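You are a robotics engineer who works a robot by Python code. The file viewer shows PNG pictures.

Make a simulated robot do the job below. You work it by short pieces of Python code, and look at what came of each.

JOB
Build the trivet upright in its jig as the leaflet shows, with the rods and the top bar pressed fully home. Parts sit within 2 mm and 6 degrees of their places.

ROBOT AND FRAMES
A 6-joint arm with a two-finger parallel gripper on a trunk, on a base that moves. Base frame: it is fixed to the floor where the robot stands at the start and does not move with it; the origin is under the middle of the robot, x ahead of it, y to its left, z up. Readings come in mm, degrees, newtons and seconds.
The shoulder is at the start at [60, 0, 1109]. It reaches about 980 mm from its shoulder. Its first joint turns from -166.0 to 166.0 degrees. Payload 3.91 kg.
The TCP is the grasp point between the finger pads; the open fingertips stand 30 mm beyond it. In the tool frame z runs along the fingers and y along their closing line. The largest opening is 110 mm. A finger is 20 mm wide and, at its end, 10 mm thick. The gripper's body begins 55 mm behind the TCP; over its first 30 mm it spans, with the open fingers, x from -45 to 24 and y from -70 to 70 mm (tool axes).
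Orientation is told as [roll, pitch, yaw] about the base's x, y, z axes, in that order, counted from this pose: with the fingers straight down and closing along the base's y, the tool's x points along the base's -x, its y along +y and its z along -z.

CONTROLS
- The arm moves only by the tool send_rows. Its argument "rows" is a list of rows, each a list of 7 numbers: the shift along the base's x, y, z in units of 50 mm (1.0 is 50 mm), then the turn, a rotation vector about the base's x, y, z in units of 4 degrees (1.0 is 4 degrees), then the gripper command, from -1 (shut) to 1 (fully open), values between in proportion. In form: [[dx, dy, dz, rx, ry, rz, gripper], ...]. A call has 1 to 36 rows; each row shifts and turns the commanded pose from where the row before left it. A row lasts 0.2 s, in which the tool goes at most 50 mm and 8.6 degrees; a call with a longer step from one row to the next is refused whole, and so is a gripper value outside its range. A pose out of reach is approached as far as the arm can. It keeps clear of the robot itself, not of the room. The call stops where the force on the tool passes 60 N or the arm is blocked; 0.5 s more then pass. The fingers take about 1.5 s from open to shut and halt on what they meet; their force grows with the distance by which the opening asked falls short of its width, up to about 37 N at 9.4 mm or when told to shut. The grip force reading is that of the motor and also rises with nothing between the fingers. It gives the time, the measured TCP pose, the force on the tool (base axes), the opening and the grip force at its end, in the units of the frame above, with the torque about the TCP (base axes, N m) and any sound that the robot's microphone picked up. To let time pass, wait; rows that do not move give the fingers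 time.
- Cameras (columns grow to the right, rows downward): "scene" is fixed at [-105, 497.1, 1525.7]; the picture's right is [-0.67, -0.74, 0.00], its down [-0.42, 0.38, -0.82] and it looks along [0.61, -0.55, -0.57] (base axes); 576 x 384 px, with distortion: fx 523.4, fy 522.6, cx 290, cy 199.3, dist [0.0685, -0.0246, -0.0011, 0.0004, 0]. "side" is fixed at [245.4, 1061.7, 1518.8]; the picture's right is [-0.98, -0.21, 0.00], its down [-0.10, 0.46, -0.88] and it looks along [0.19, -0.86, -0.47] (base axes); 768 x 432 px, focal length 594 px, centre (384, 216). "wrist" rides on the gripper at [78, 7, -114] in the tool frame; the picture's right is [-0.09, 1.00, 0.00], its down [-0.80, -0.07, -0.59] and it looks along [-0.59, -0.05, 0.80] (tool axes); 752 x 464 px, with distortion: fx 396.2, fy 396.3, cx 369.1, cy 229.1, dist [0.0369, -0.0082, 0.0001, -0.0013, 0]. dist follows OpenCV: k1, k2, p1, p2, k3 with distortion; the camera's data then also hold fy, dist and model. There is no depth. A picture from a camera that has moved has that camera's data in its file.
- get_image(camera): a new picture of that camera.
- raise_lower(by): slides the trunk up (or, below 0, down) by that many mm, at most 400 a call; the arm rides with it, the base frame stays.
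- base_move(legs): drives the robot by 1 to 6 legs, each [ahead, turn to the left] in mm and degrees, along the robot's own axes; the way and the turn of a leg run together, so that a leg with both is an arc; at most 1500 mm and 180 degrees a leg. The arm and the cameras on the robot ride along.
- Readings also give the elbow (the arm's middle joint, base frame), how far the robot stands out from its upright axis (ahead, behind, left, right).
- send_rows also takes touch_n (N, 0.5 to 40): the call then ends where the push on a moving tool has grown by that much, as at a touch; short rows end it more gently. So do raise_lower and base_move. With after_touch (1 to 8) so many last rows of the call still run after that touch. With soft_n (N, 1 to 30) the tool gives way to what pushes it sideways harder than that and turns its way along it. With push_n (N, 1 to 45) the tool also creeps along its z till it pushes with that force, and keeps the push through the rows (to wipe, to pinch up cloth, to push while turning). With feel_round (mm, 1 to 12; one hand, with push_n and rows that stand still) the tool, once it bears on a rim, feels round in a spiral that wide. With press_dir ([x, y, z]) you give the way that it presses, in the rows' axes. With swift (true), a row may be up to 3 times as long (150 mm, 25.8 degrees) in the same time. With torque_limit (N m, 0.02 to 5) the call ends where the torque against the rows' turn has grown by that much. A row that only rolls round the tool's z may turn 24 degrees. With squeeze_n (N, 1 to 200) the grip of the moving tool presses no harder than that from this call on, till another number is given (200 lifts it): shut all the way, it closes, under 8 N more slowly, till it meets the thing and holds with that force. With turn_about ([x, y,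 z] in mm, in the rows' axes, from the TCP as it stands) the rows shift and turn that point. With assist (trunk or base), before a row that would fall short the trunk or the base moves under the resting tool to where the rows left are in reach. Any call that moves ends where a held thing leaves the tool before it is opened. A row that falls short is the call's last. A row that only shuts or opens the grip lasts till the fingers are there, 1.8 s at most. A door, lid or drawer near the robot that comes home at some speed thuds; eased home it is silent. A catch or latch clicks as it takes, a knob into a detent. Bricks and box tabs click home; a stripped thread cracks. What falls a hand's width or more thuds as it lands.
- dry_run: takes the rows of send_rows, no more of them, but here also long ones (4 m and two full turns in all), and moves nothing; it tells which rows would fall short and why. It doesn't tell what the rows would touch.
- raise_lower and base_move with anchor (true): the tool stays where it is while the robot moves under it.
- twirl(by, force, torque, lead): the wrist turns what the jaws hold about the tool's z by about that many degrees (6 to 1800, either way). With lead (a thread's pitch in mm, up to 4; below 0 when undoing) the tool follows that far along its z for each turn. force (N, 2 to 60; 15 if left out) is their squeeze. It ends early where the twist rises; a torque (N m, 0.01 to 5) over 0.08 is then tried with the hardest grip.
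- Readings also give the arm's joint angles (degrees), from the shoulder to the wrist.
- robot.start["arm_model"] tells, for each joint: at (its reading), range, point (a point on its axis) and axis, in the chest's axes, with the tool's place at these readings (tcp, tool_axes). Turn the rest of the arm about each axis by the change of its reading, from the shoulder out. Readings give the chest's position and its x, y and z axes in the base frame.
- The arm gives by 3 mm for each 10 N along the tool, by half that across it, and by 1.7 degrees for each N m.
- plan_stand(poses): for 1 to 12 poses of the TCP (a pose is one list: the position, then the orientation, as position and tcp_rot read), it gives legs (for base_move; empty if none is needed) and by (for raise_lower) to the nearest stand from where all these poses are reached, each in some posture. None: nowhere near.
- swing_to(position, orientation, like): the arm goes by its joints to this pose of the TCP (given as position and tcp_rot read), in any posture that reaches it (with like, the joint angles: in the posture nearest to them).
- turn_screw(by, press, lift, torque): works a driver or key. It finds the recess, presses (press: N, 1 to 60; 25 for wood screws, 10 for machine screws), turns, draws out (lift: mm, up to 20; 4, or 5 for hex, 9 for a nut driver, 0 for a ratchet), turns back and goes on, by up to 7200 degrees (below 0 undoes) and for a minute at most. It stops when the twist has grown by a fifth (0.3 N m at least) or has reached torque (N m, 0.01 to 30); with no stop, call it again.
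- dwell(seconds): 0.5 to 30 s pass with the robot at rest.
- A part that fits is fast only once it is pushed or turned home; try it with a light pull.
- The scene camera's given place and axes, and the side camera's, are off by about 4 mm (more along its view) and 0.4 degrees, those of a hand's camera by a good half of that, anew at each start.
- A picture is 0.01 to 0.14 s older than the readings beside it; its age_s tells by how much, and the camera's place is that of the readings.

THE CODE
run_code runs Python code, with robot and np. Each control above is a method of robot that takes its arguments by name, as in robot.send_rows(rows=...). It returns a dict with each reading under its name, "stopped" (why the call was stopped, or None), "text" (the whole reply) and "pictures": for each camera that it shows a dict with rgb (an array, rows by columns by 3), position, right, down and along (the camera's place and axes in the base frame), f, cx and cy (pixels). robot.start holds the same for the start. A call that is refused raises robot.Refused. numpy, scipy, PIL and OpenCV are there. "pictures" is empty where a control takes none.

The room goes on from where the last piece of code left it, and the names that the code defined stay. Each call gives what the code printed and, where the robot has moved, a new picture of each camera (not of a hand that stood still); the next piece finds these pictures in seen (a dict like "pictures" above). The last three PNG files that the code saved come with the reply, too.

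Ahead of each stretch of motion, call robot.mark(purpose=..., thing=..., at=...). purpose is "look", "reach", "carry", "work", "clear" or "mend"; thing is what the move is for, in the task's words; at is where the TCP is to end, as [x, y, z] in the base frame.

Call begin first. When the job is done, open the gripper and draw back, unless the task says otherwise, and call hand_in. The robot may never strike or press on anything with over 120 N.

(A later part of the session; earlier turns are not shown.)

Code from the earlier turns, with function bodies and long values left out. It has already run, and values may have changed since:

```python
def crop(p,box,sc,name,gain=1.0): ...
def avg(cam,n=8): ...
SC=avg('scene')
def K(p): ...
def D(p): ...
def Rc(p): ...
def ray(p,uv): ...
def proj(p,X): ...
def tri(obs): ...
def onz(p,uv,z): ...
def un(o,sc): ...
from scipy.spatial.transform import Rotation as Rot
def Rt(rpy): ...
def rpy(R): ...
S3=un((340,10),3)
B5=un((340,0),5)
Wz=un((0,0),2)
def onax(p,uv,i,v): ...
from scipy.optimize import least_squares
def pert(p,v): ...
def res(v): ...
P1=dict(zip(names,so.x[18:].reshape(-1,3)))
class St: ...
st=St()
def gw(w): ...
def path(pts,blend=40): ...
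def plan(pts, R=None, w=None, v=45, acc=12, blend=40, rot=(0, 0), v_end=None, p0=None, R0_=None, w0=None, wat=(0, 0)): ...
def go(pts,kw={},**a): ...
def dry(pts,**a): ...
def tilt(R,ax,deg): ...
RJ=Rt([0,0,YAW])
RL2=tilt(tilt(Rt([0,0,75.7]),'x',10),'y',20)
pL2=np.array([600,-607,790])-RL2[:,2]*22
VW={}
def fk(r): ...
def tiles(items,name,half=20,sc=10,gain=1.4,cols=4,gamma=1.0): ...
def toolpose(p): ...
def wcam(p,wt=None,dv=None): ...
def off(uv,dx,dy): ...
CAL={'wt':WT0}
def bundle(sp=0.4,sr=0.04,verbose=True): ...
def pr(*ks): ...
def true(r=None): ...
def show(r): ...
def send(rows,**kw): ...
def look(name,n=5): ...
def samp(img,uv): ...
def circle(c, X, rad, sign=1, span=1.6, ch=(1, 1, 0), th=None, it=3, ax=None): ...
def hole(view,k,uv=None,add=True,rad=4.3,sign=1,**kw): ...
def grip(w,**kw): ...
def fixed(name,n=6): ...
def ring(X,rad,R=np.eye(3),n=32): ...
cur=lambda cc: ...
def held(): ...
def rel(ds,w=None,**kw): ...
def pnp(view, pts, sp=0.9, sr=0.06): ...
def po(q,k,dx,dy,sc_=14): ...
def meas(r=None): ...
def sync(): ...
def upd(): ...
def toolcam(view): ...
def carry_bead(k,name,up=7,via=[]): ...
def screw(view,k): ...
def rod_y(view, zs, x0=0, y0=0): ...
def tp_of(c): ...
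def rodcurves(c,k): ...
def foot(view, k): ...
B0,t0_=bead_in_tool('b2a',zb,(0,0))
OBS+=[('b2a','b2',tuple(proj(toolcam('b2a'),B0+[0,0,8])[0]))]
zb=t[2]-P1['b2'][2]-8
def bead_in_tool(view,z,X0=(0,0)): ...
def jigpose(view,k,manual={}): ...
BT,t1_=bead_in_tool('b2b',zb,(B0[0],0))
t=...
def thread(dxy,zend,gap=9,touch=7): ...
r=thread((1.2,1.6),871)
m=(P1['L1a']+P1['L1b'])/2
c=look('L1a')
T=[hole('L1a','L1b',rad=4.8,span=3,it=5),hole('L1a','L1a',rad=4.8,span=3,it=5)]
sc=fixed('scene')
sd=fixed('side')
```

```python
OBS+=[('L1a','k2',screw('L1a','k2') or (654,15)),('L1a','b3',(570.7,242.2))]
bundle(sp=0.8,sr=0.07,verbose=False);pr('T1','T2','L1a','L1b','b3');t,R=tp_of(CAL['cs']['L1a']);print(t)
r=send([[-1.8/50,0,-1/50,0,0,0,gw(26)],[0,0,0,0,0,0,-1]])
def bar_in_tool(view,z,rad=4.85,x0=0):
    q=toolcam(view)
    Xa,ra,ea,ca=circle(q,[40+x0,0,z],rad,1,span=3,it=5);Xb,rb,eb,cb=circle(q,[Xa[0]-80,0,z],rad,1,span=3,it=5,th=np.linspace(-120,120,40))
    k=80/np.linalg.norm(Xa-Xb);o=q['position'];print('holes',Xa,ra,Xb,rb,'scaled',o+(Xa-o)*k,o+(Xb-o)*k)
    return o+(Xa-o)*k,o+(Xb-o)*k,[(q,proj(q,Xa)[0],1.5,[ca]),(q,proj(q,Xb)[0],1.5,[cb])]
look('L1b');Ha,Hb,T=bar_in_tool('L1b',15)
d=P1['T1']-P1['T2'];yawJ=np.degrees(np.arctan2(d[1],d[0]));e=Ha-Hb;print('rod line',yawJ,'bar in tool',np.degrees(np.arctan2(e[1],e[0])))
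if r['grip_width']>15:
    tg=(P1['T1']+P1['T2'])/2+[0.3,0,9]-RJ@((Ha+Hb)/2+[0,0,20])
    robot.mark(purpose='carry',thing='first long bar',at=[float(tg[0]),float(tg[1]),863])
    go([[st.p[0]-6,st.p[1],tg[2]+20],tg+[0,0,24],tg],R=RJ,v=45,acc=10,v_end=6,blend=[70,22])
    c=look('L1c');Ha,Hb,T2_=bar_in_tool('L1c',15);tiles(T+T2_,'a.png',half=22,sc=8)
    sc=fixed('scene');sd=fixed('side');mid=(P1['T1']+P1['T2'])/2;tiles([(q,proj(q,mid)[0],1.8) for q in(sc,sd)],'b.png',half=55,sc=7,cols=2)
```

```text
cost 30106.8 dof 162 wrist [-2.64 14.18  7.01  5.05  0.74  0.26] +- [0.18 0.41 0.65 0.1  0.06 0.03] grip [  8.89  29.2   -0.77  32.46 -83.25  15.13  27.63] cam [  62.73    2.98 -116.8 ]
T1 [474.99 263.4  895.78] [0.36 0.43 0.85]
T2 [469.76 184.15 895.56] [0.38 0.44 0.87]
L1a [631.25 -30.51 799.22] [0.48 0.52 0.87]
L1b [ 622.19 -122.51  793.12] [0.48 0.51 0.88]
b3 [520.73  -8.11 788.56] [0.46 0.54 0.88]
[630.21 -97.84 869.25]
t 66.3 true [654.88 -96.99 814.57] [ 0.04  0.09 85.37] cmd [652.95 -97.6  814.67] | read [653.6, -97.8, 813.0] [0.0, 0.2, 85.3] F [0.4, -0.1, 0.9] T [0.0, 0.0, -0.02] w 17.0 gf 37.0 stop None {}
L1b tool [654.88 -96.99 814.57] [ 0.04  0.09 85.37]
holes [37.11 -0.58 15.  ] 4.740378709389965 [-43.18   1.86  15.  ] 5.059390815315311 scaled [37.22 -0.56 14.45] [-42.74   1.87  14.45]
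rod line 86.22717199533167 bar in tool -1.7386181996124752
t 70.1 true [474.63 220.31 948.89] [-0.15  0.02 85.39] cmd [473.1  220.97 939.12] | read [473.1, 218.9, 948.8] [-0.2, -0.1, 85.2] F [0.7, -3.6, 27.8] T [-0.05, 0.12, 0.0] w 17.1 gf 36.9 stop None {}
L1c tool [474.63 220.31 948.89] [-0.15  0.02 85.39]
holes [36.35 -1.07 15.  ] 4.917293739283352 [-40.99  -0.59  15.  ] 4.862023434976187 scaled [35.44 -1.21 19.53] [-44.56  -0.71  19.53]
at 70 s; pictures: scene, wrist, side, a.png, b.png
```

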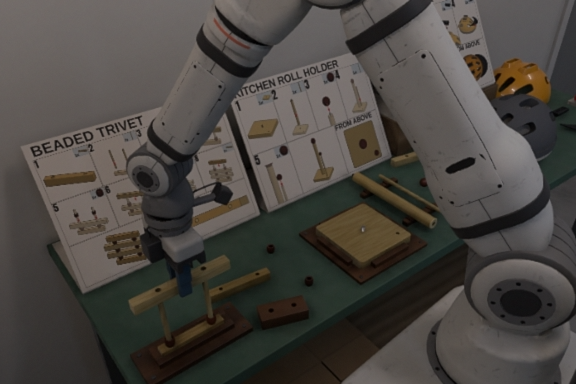

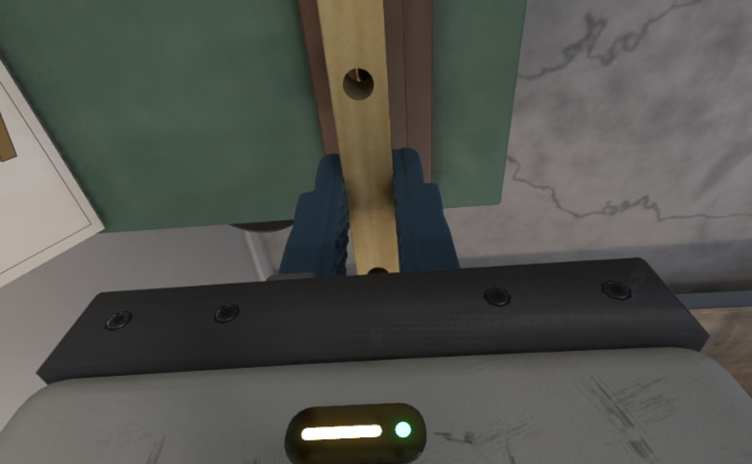

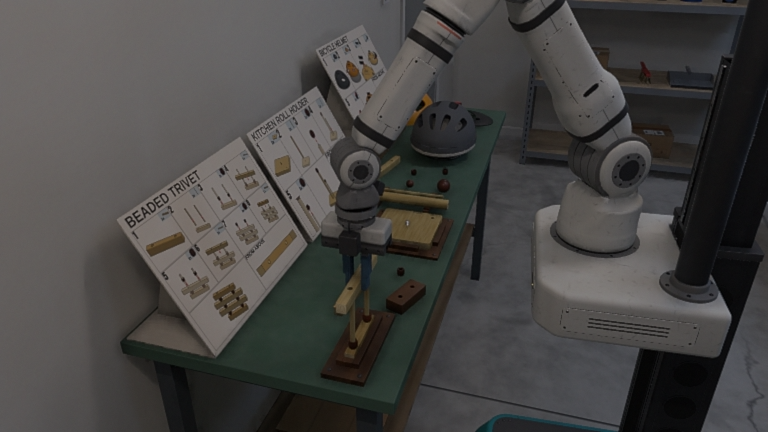

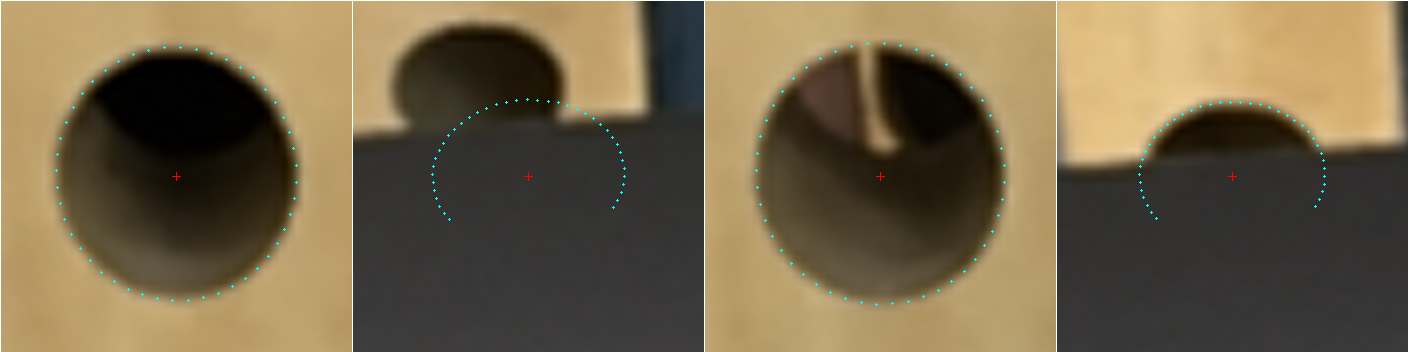

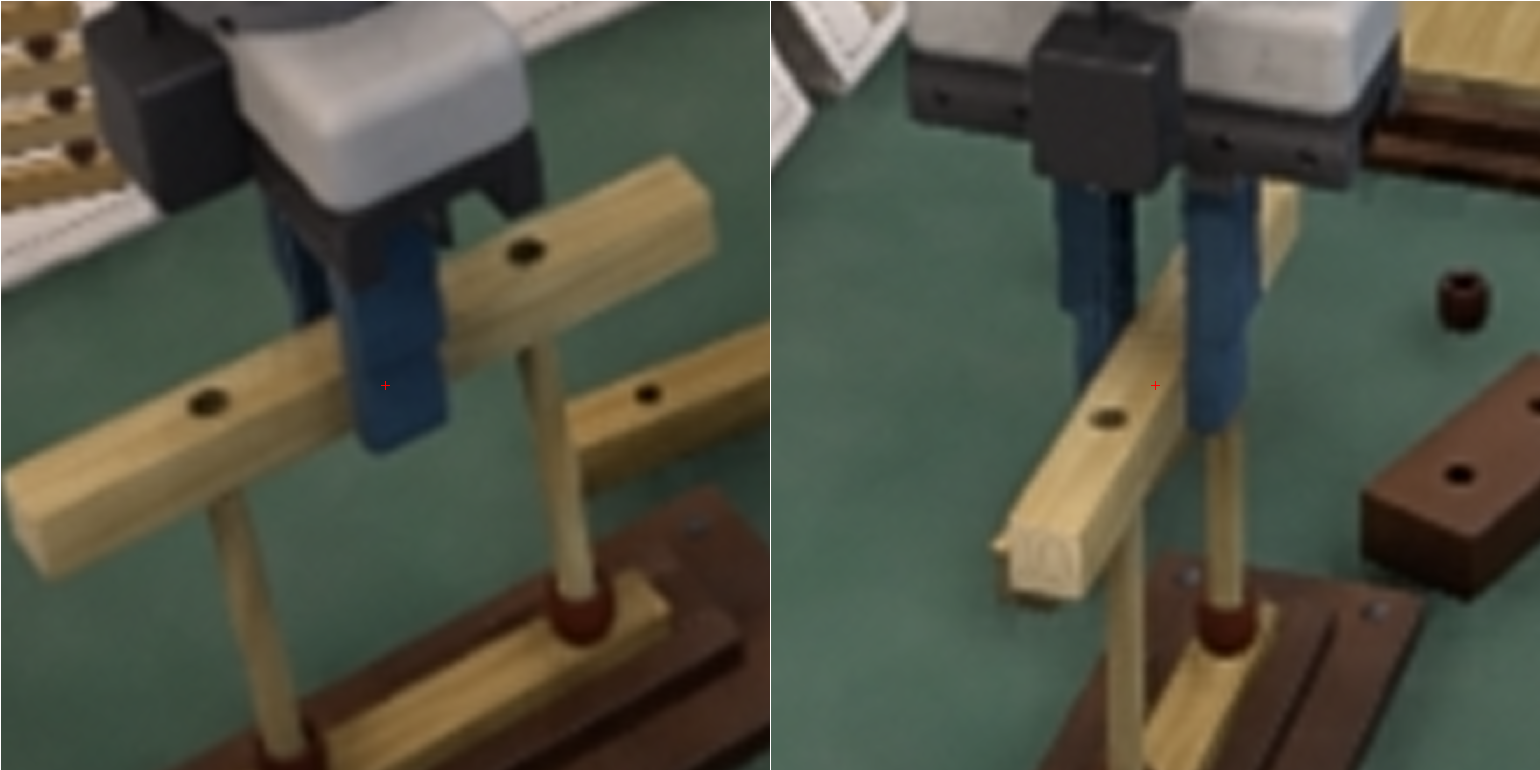

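```python
OBS[:]=[o for o in OBS if (o[0],o[1])!=('L1a','k2')]
bundle(sp=0.8,sr=0.07,verbose=False);pr('T1','T2','L1a','L1b','b3')
_b=bundle
def bundle(**k):
    old=(dict(P1),dict(CAL));_b(sp=0.8,sr=0.07,verbose=False)
    if np.linalg.norm(CAL['wt']['position']-old[1]['wt']['position'])>.7 or np.linalg.norm(P1['T1']-old[0]['T1'])>1.2:
        P1.update(old[0]);CAL.update(old[1]);raise RuntimeError('adjustment jumped')
bar_in_tool('L1b',15);Ha,Hb,T=bar_in_tool('L1c',9);tiles(T,'a.png',half=22,sc=8)
sc=fixed('scene');sd=fixed('side')
```

```text
cost 46.0 dof 160 wrist [-0.04  0.89 -0.89  0.07 -0.13 -0.1 ] +- [0.21 0.42 0.68 0.1  0.07 0.03] grip [  9.63  29.78   0.7   22.23 -63.36  25.56  46.63] cam [  77.82    6.94 -115.24]
T1 [476.51 255.86 920.46] [0.37 0.48 0.85]
T2 [470.01 176.05 920.48] [0.39 0.49 0.87]
L1a [657.41 -58.04 800.27] [0.52 0.6  0.87]
L1b [ 651.03 -137.86  800.21] [0.53 0.58 0.9 ]
b3 [572.48 -47.95 788.4 ] [0.54 0.63 0.89]
holes [40.77  0.12 15.  ] 4.833834982033697 [-39.64  -0.21  15.  ] 4.8394599764681585 scaled [40.96  0.16 14.34] [-39.04  -0.17  14.34]
holes [41.73 -0.06  9.  ] 4.7901361652215915 [-37.84  -0.12   9.  ] 4.725893284435258 scaled [41.53 -0.09  9.67] [-38.47  -0.16   9.67]
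at 70 s; pictures: a.png
```

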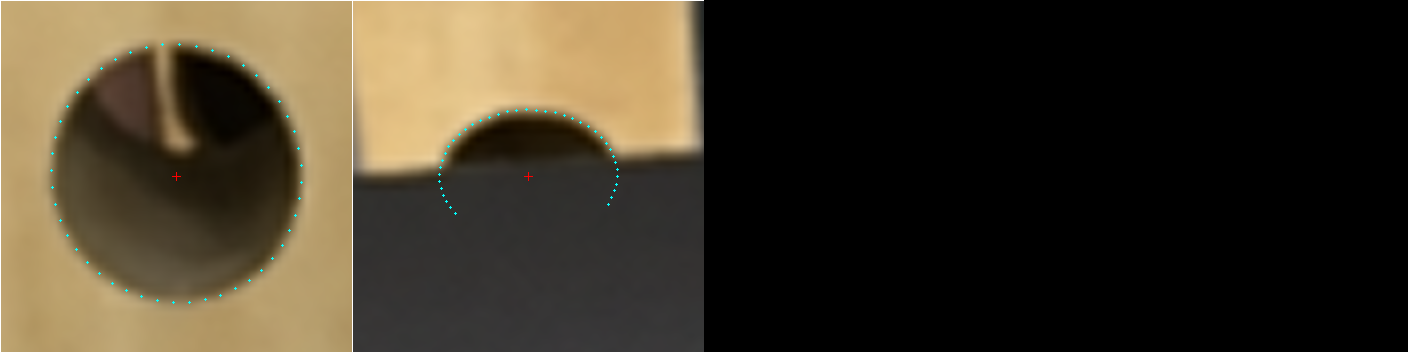

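```python
robot.mark(purpose='mend',thing='first long bar',at=[473.6,217.6,954])
r=rel([[0,0,6],[0,0,6],[0.1,-0.8,3],[0.2,-2.2,0]])
c=look('L1d');Ha,Hb,T=bar_in_tool('L1d',9)
sc=fixed('scene');sd=fixed('side');mid=(P1['T1']+P1['T2'])/2
t,R=toolpose(VW['L1d'])
tiles([(q,proj(q,mid-[0,0,25])[0],1.8,rodcurves(q,'T1')+rodcurves(q,'T2')+[proj(q,ring(t+R@H,4.85,n=12)) for H in(Ha,Hb)]) for q in(sc,sd)],'b.png',half=45,sc=9,cols=2)
tiles([(c,T[0][1],2.5,rodcurves(c,'T2'))],'a.png',half=30,sc=12,cols=1)
print(t+R@Ha-P1['T2'],t+R@Hb-P1['T1'])
```

```text
t 71.2 true [472.93 217.46 953.43] [ 0.12  0.12 85.36] cmd [473.4  217.97 954.12] | read [472.3, 215.5, 951.8] [0.1, 0.1, 85.2] F [-0.2, 0.4, -0.6] T [-0.05, 0.05, 0.02] w 16.7 gf 36.9 stop None {}
L1d tool [472.93 217.46 953.43] [ 0.12  0.12 85.36]
holes [41.71 -0.03  9.  ] 4.800689311962249 [-37.78  -0.09   9.  ] 4.6464305093248335 scaled [41.48 -0.07  9.8 ] [-38.52  -0.13   9.8 ]
[-0.38  0.05 23.24] [-0.35 -0.03 23.09]
at 71 s; pictures: scene, wrist, side, b.png, a.png
```

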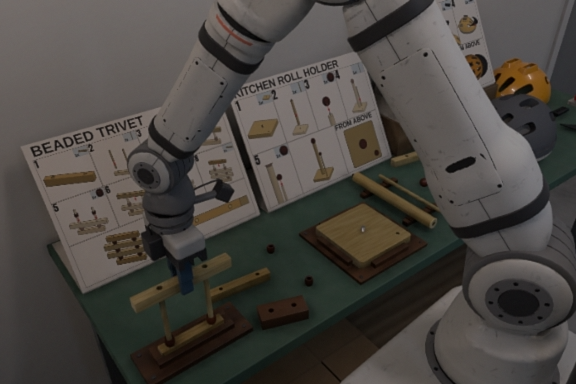

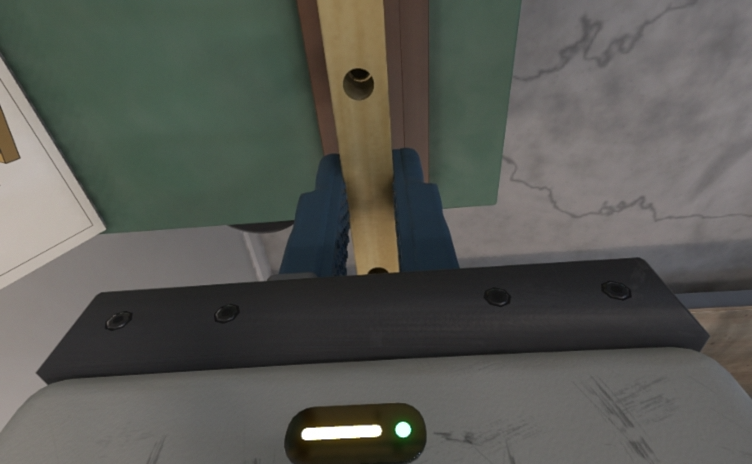

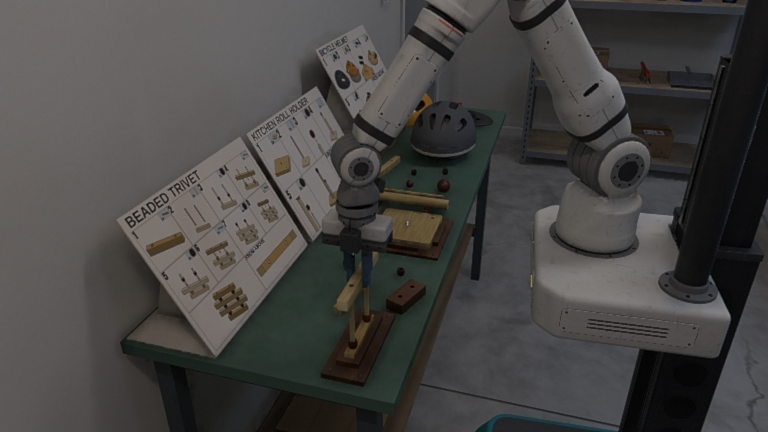

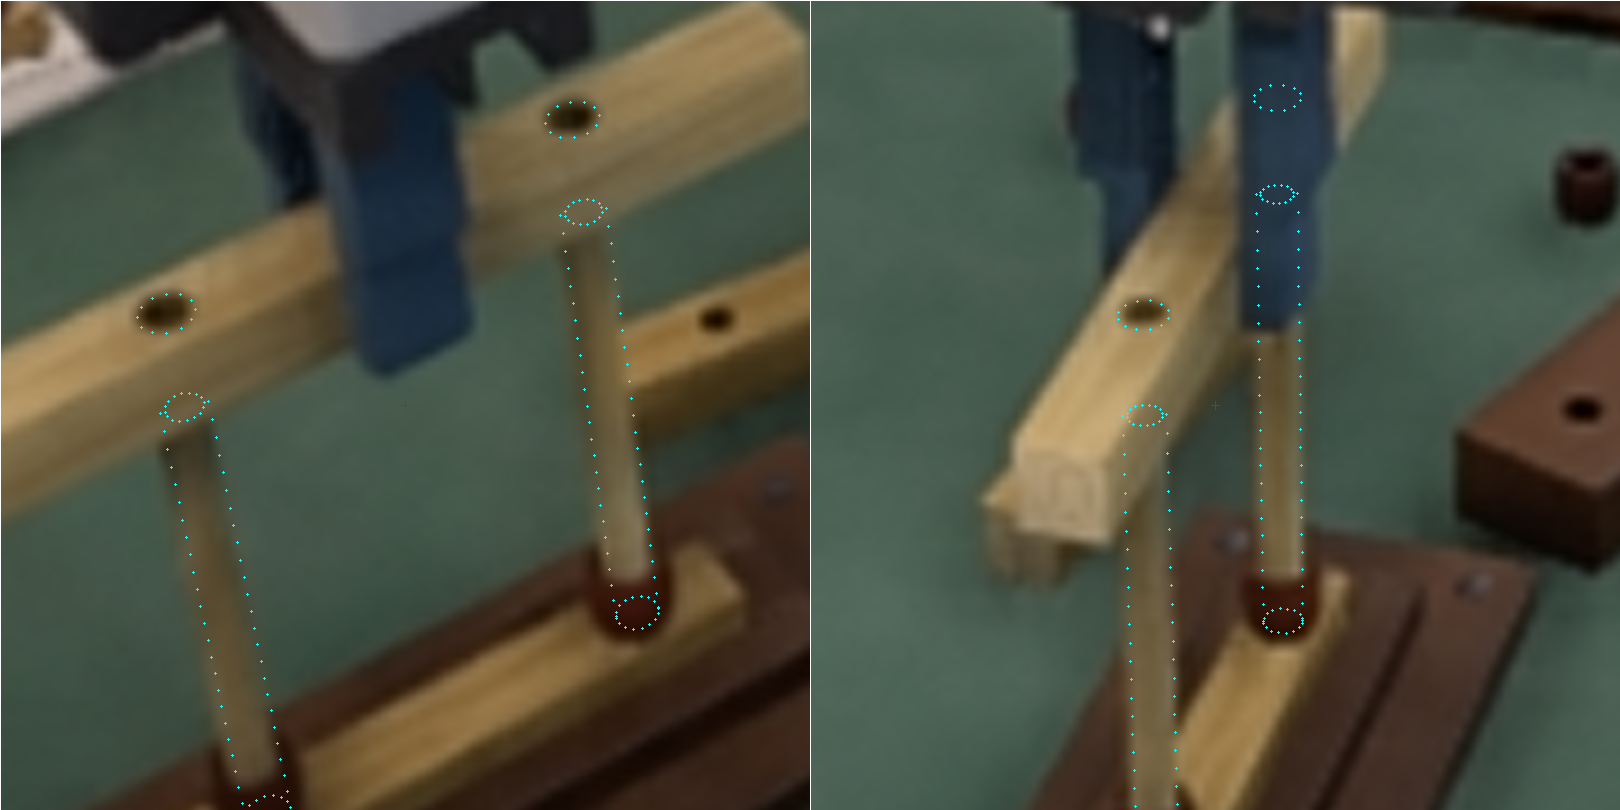

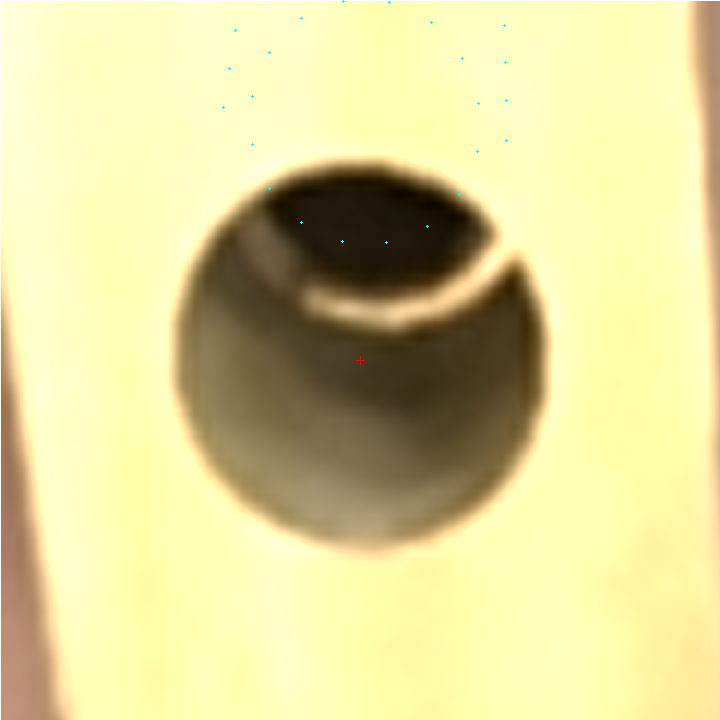

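```python
tt,RR=toolpose(VW['L1c'])
u1=proj(sc,mid)[0]+np.array([165,213])/7-55;u2=proj(sd,mid)[0]+np.array([385,195])/7-55
X,e=tri([(sc,u1),(sd,u2)]);print(RR.T@(X-tt),e)
for q,u in((sc,u1),(sd,u2)):
    o,d=ray(q,u);o=RR.T@(o-tt);d=RR.T@d;print(o+d*(-45-o[0])/d[0])
for nm,(a,b) in {'white':((335,213),(578,115)),'rail':((358,290),(580,190))}.items():
    X,e=tri([(sc,proj(sc,mid)[0]+np.array(a)/7-55),(sd,proj(sd,mid)[0]+np.array(b)/7-55)]);print(nm,RR.T@(X-tt),e)
```

```text
[-43.52  18.24 -61.62] [1.78, 1.78]
[-45.    23.35 -68.47]
[-45.    19.61 -60.9 ]
white [-22.99  58.76 -78.84] [1.95, 1.95]
rail [-20.93  58.86 -56.92] [1.71, 1.71]
at 71 s; pictures: none, as the robot has not moved
```

```python
robot.mark(purpose='carry',thing='first long bar',at=[473.4,218.8,866])
st.p[2]=953.2
r=thread((0,1.0),866,gap=3.5,touch=8)
c=look('L1e')
```

```text
t 76.1 true [473.3  218.47 864.68] [ 0.15  0.07 85.42] cmd [473.4  218.97 866.  ] | read [471.6, 216.9, 864.6] [0.1, 0.2, 85.2] F [-0.3, -0.2, -0.7] T [0.02, 0.0, 0.01] w 16.7 gf 37.0 stop None {}
L1e tool [473.3  218.47 864.68] [ 0.15  0.07 85.42]
at 76 s; pictures: scene, wrist, side
```

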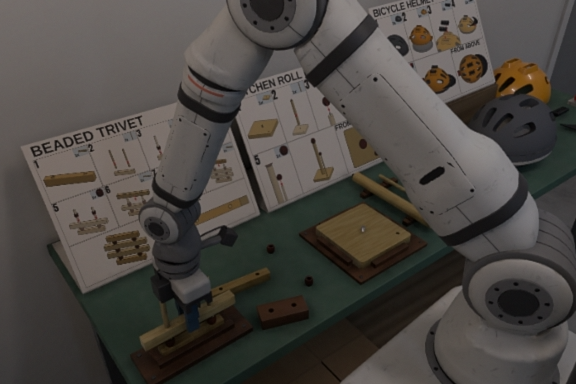

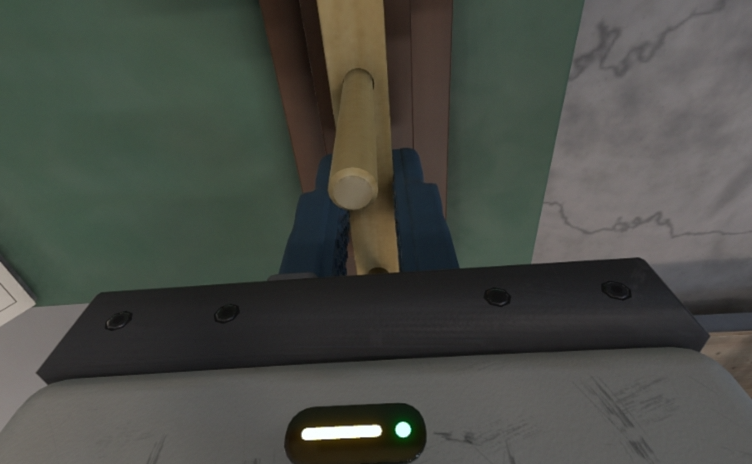

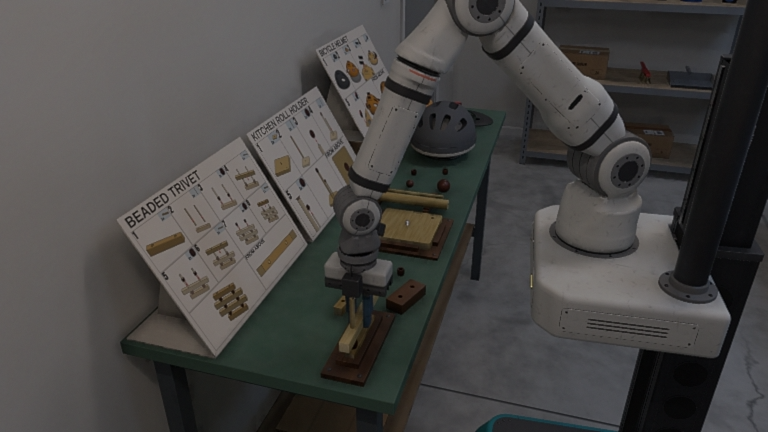

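```python
robot.mark(purpose='clear',thing='first long bar',at=[473,218,965])
grip(34);upd();pr('b5','b6','L2a','L2b')
b=P1['b6'];robot.mark(purpose='reach',thing='third bead',at=[float(b[0]),float(b[1]),813])
go([[473.3,218.5,990],[b[0],b[1],965],[b[0],b[1],880]],v=48,acc=12,v_end=10,blend=[28,70])
c=look('b6a');upd();crop(c,(0,0,460,290),3,'a.png',1.4)
for k in('b5','b6','ball','ball2','L2a','L2b'):print(k,proj(c,P1[k]))
sc=fixed('scene');sd=fixed('side')
def stackpic(name='b.png'):
    sc=fixed('scene');sd=fixed('side');mid=(P1['T1']+P1['T2'])/2
    tiles([(q,proj(q,mid-[0,0,55])[0],1.8,[proj(q,ring(P1[k],3.4,n=12)) for k in('T1','T2')]) for q in(sc,sd)],name,half=58,sc=7,cols=2);return sc,sd
sc,sd=stackpic()
```

```text
t 76.9 true [473.5  218.58 864.69] [ 0.15  0.07 85.42] cmd [473.4  218.97 866.  ] | read [471.8, 216.9, 864.7] [0.1, 0.2, 85.2] F [0.0, 0.7, -0.1] T [-0.02, -0.03, -0.01] w 33.8 gf 0.0 stop None {'mean force': [0.03, -0.07, -0.34]}
b5 [ 509.7  -594.    788.49] [1.17 1.69 0.92]
b6 [ 415.75 -616.53  788.64] [0.98 1.03 0.92]
L2a [ 608.79 -564.85  800.17] [1.19 1.54 0.9 ]
L2b [ 589.36 -642.43  800.18] [1.24 1.53 0.9 ]
t 82.5 true [ 415.44 -616.61  878.42] [ 0.17  0.12 85.43] cmd [ 415.75 -616.53  880.  ] | read [415.2, -616.9, 876.6] [0.1, 0.1, 85.2] F [0.2, 0.9, -0.4] T [0.02, -0.02, -0.03] w 33.8 gf 0.0 stop None {}
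b6a tool [ 415.44 -616.61  878.42] [ 0.17  0.12 85.43]
b5 [[217.85 181.48]]
b6 [[369.18 119.24]]
ball [[412.98 287.58]]
ball2 [[270.13 287.94]]
L2a [[ 77.55 254.04]]
L2b [[ 19.77 132.13]]
at 83 s; pictures: scene, wrist, side, a.png, b.png
```

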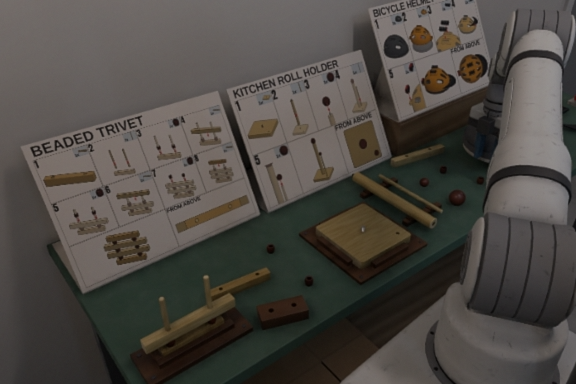

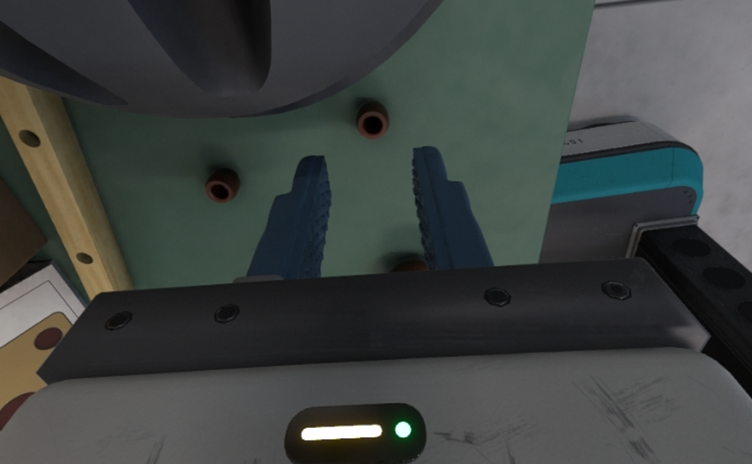

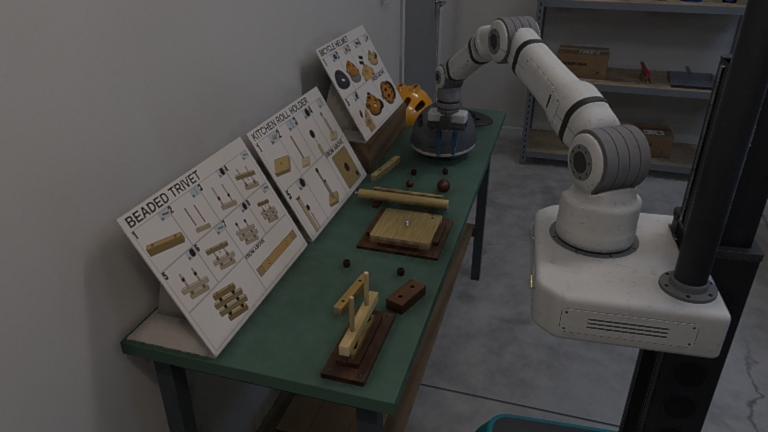

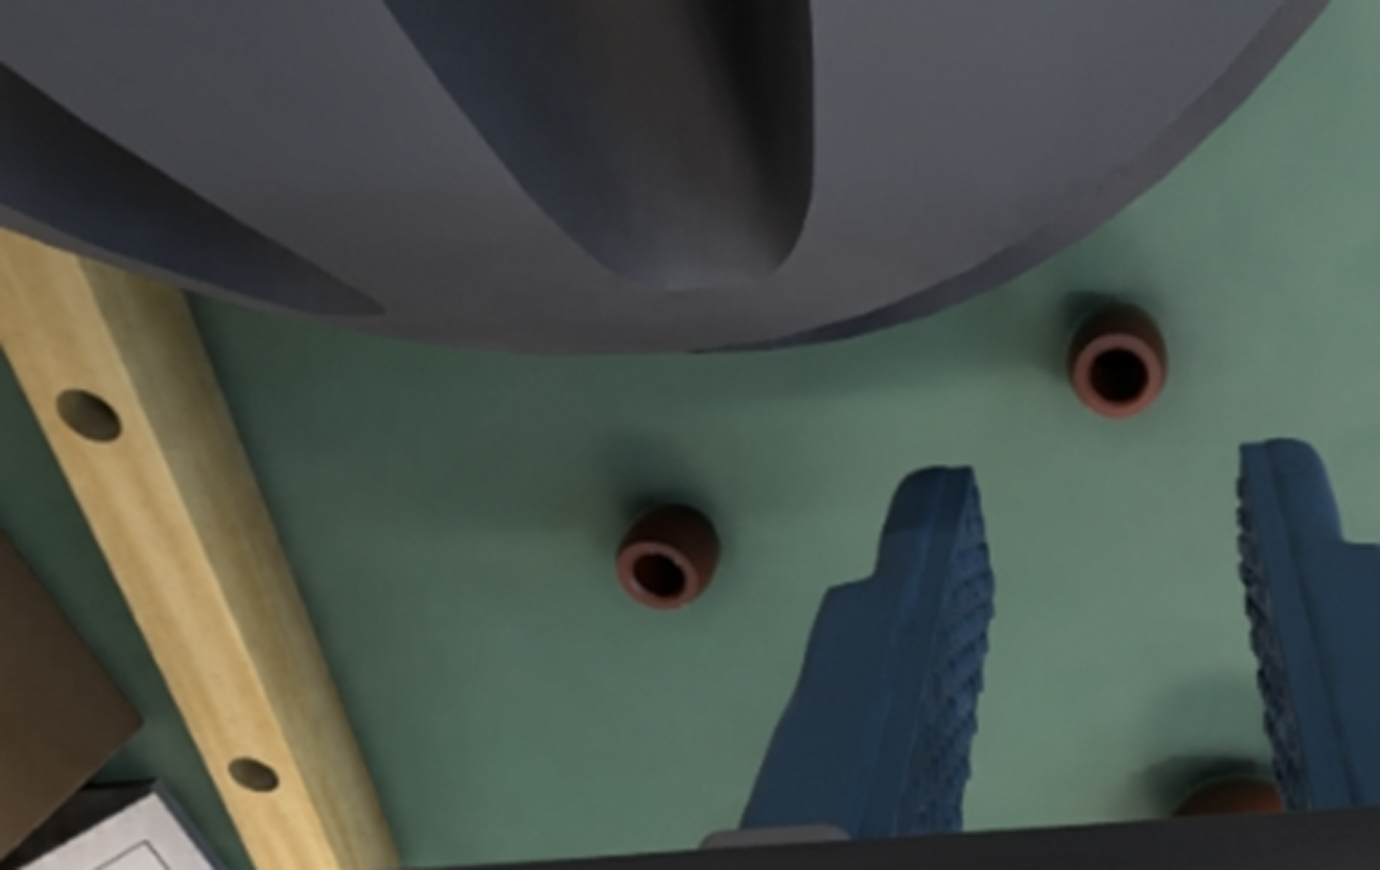

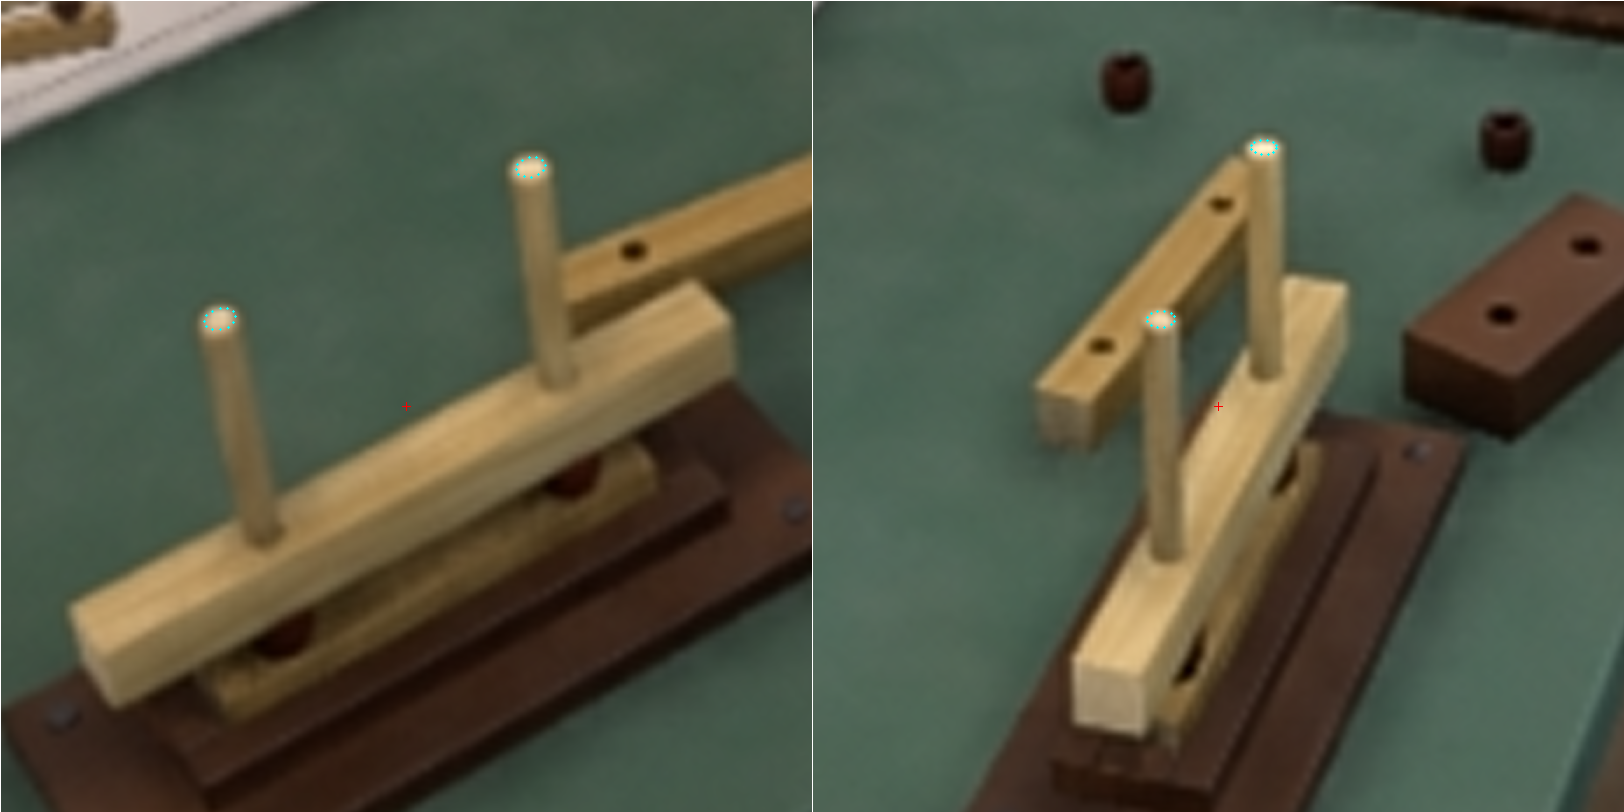

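```python
Z3=un((0,0),3)
hole('b6a','L2a',uv=Z3(253,774),rad=4.85);hole('b6a','L2b',uv=Z3(89,415),rad=4.85)
def beadobs(view,k,uvtop):
    c=wcam(VW[view]);X,r_,e,cur=circle(c,onz(c,uvtop,P1[k][2]+8),5.5,1,span=2,ch=(1,1,1),it=4);print(k,X,r_,e)
    OBS.append((view,k,tuple(proj(c,X-[0,0,8])[0])))
beadobs('b6a','b6',Z3(1118,374));beadobs('b6a','b5',Z3(659,574))
bundle();pr('b5','b6','L2a','L2b','T1','T2');cs=CAL['cs'];print(tp_of(cs['b6a'])[0])
sil=[(cs['b6a'],Z3(*q)) for q in[(0,228),(190,292),(400,340),(600,355),(800,347),(1000,290),(1150,190),(1330,0)]]
sil+=[(cs['SC'],B5(*q)) for q in[(617,700),(630,630),(665,565),(720,515),(790,483),(870,468),(940,474),(990,492)]]
sil+=[(cs['SD'],S3(*q)) for q in[(211,385),(222,335),(250,296),(285,276),(320,273),(360,285),(392,325),(409,380)]]
sil+=[(cs['start'],Wz(*q)) for q in[(0,540),(60,522),(130,517),(230,527)]]
def eres(v):
    M=np.diag(1/v[3:6])@Rot.from_euler('z',v[6],degrees=True).as_matrix().T;out=[]
    for q,uv in sil:
        o,d=ray(q,uv);o=M@(o-v[:3]);d=M@d;d/=np.linalg.norm(d);out.append((np.linalg.norm(np.cross(o,d))-1)*110)
    return out
so=least_squares(eres,[450,-790,820,105,125,120,0]);EL=so.x;print(EL,np.round(so.fun,1))
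uu,vv=np.meshgrid(np.linspace(0,2*np.pi,120),np.linspace(0,np.pi/2,50))
HP=(np.c_[(np.cos(uu)*np.cos(vv)).ravel(),(np.sin(uu)*np.cos(vv)).ravel(),np.sin(vv).ravel()]*EL[3:6])@Rot.from_euler('z',EL[6],degrees=True).as_matrix().T+EL[:3]
def boxd(Pt,lo,hi): return np.linalg.norm(np.maximum(np.maximum(np.array(lo)-Pt,Pt-np.array(hi)),0),axis=1).min()
def clear(t,R,Pts):
    L=(Pts-t)@R
    return dict(cam=round(np.linalg.norm(L-[86,7,-126],axis=1).min()-25,1),rail=round(boxd(L,[-23,-59,-78],[23,59,-55]),1),white=round(boxd(L,[-25,-60,-115],[25,60,-76]),1),rear=round(boxd(L,[-45,-20,-110],[-22,20,-60]),1),finger=round(boxd(L,[-10,-27,5],[10,27,30]),1),finger2=round(boxd(L,[-12,-35,-55],[12,35,8]),1))
for k in('b6','b5'):
    for y in(85.3,60,45):print(k,y,clear(P1[k]+[0,0,25],Rt([0,0,y]),HP))
print('L2',clear(pL2,RL2,HP))
```

```text
b6a L2a [ 606.73 -561.26  800.17] r 4.78 e 0.04
b6a L2b [ 586.97 -638.75  800.18] r 4.8 e 0.04
b6 [ 414.21 -616.06  796.64] 5.328974992437198 0.05595952033097262
b5 [ 507.2  -591.62  796.49] 4.97480495917529 0.09061364684537576
cost 50.2 dof 168 wrist [-0.02  0.93 -0.9   0.1  -0.14 -0.09] +- [0.2  0.42 0.68 0.1  0.06 0.03] grip [  9.64  29.82   0.72  22.18 -63.33  25.58  46.67] cam [  77.79    6.97 -115.28]
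b5 [ 508.12 -592.04  788.41] [0.66 0.71 0.88]
b6 [ 415.05 -616.34  788.44] [0.61 0.66 0.87]
L2a [ 607.36 -561.94  800.37] [0.74 0.75 0.86]
L2b [ 587.6  -639.35  800.38] [0.78 0.73 0.87]
T1 [476.57 255.73 920.63] [0.36 0.47 0.84]
T2 [470.04 175.93 920.64] [0.39 0.48 0.86]
[ 416.26 -616.97  878.44]
[ 447.04 -792.62  855.13  106.73  141.65   90.54   -0.85] [-0.1 -0.6 -1.2 -1.8 -0.8  0.8  1.3  1.7  2.9 -0.2  1.1  2.2  1.5  1.  -0.3 -2.1  0.7 -5.8 -2.   2.1  1.9  0.7 -7.1  4.2  2.5  2.2 -1.3 -5.1]
b6 85.3 {'cam': np.float64(-3.0), 'rail': np.float64(9.9), 'white': np.float64(14.9), 'rear': np.float64(56.9), 'finger': np.float64(51.9), 'finger2': np.float64(19.8)}
b6 60 {'cam': np.float64(19.1), 'rail': np.float64(0.0), 'white': np.float64(0.0), 'rear': np.float64(45.6), 'finger': np.float64(48.6), 'finger2': np.float64(7.5)}
b6 45 {'cam': np.float64(35.9), 'rail': np.float64(0.0), 'white': np.float64(0.0), 'rear': np.float64(37.9), 'finger': np.float64(48.0), 'finger2': np.float64(3.2)}
b5 85.3 {'cam': np.float64(8.5), 'rail': np.float64(41.3), 'white': np.float64(44.3), 'rear': np.float64(89.0), 'finger': np.float64(72.3), 'finger2': np.float64(52.2)}
b5 60 {'cam': np.float64(9.1), 'rail': np.float64(47.9), 'white': np.float64(50.5), 'rear': np.float64(93.2), 'finger': np.float64(76.1), 'finger2': np.float64(58.1)}
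b5 45 {'cam': np.float64(18.4), 'rail': np.float64(37.2), 'white': np.float64(40.0), 'rear': np.float64(87.4), 'finger': np.float64(71.0), 'finger2': np.float64(49.8)}
L2 {'cam': np.float64(76.6), 'rail': np.float64(88.3), 'white': np.float64(94.0), 'rear': np.float64(142.5), 'finger': np.float64(108.1), 'finger2': np.float64(100.4)}
at 83 s; pictures: none, as the robot has not moved
```

```python
for k in('b6','b5'):
    for a in(10,15,20):
        R_=tilt(RJ,'y',a);print(k,a,{n:float(v) for n,v in clear(P1[k]-R_@[-3,0,25.8],R_,HP).items()})
sc=fixed('scene');sd=fixed('side');t,R=tp_of(cs['b6a'])
tiles([(sd,proj(sd,EL[:3])[0],1.8,[proj(sd,HP[::23])]),(dict(cs['SC'],rgb=SC['rgb']),proj(sc,EL[:3])[0],1.8,[proj(sc,HP[::23])])],'a.png',half=55,sc=6,cols=2)
```

```text
b6 10 {'cam': 19.1, 'rail': 21.9, 'white': 30.3, 'rear': 67.7, 'finger': 49.8, 'finger2': 27.9}
b6 15 {'cam': 30.2, 'rail': 29.3, 'white': 38.9, 'rear': 74.2, 'finger': 50.2, 'finger2': 33.0}
b6 20 {'cam': 41.0, 'rail': 36.5, 'white': 47.3, 'rear': 80.5, 'finger': 50.8, 'finger2': 37.7}
b5 10 {'cam': 33.5, 'rail': 53.2, 'white': 59.9, 'rear': 100.0, 'finger': 71.2, 'finger2': 59.8}
b5 15 {'cam': 46.2, 'rail': 60.6, 'white': 68.8, 'rear': 106.6, 'finger': 72.4, 'finger2': 64.2}
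b5 20 {'cam': 58.6, 'rail': 67.9, 'white': 77.5, 'rear': 112.9, 'finger': 73.7, 'finger2': 68.1}
at 83 s; pictures: a.png
```

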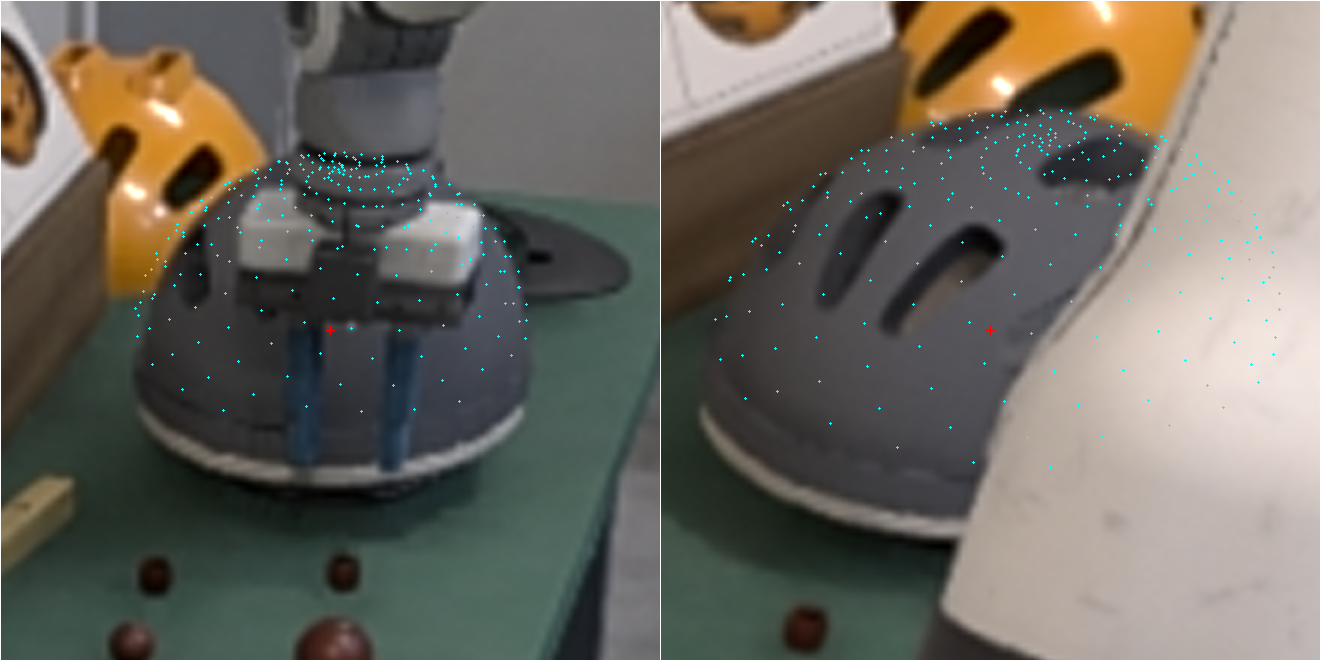

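```python
E=Rot.from_euler('y',15,degrees=True).as_matrix()
def toolcam(view):
    q=dict(CAL['wt']);q['rgb']=VW[view]['rgb'];q['position']=E@CAL['wt']['position'];q['right'],q['down'],q['along']=Rc(CAL['wt'])@E.T;return q
st.p=.5*st.p+.5*tp_of(cs['b6a'])[0]
RB=RJ@E;tg=P1['b6']-RB@[-3,0,26]
go([tg+[0,6,30],tg],R=RB,v=25,acc=9,v_end=6,blend=20,rot=(0,25))
c=look('b6b');upd();zb=st.p[2]-796.4;print(E@[-3,0,26])
B0,t0_=bead_in_tool('b6b',zb,(3.8,0));tiles([t0_],'a.png',half=60,sc=6,cols=1)
sd=fixed('side');tiles([(sd,proj(sd,P1['b6'])[0],2.5)],'b.png',half=22,sc=14,cols=1)
```

```text
t 84.1 true [ 416.06 -613.62  814.65] [-0.17 14.96 85.32] cmd [ 415.37 -612.53  814.33] | read [414.3, -613.9, 814.6] [-0.2, 14.9, 85.3] F [0.0, -0.1, 0.3] T [0.0, -0.01, 0.02] w 33.8 gf 0.0 stop None {}
b6b tool [ 416.06 -613.62  814.65] [-0.17 14.96 85.32]
[ 3.83  0.   25.89]
bead top in tool [ 2.49  0.95 18.06] 5.32 0.08
at 84 s; pictures: scene, wrist, side, a.png, b.png
```

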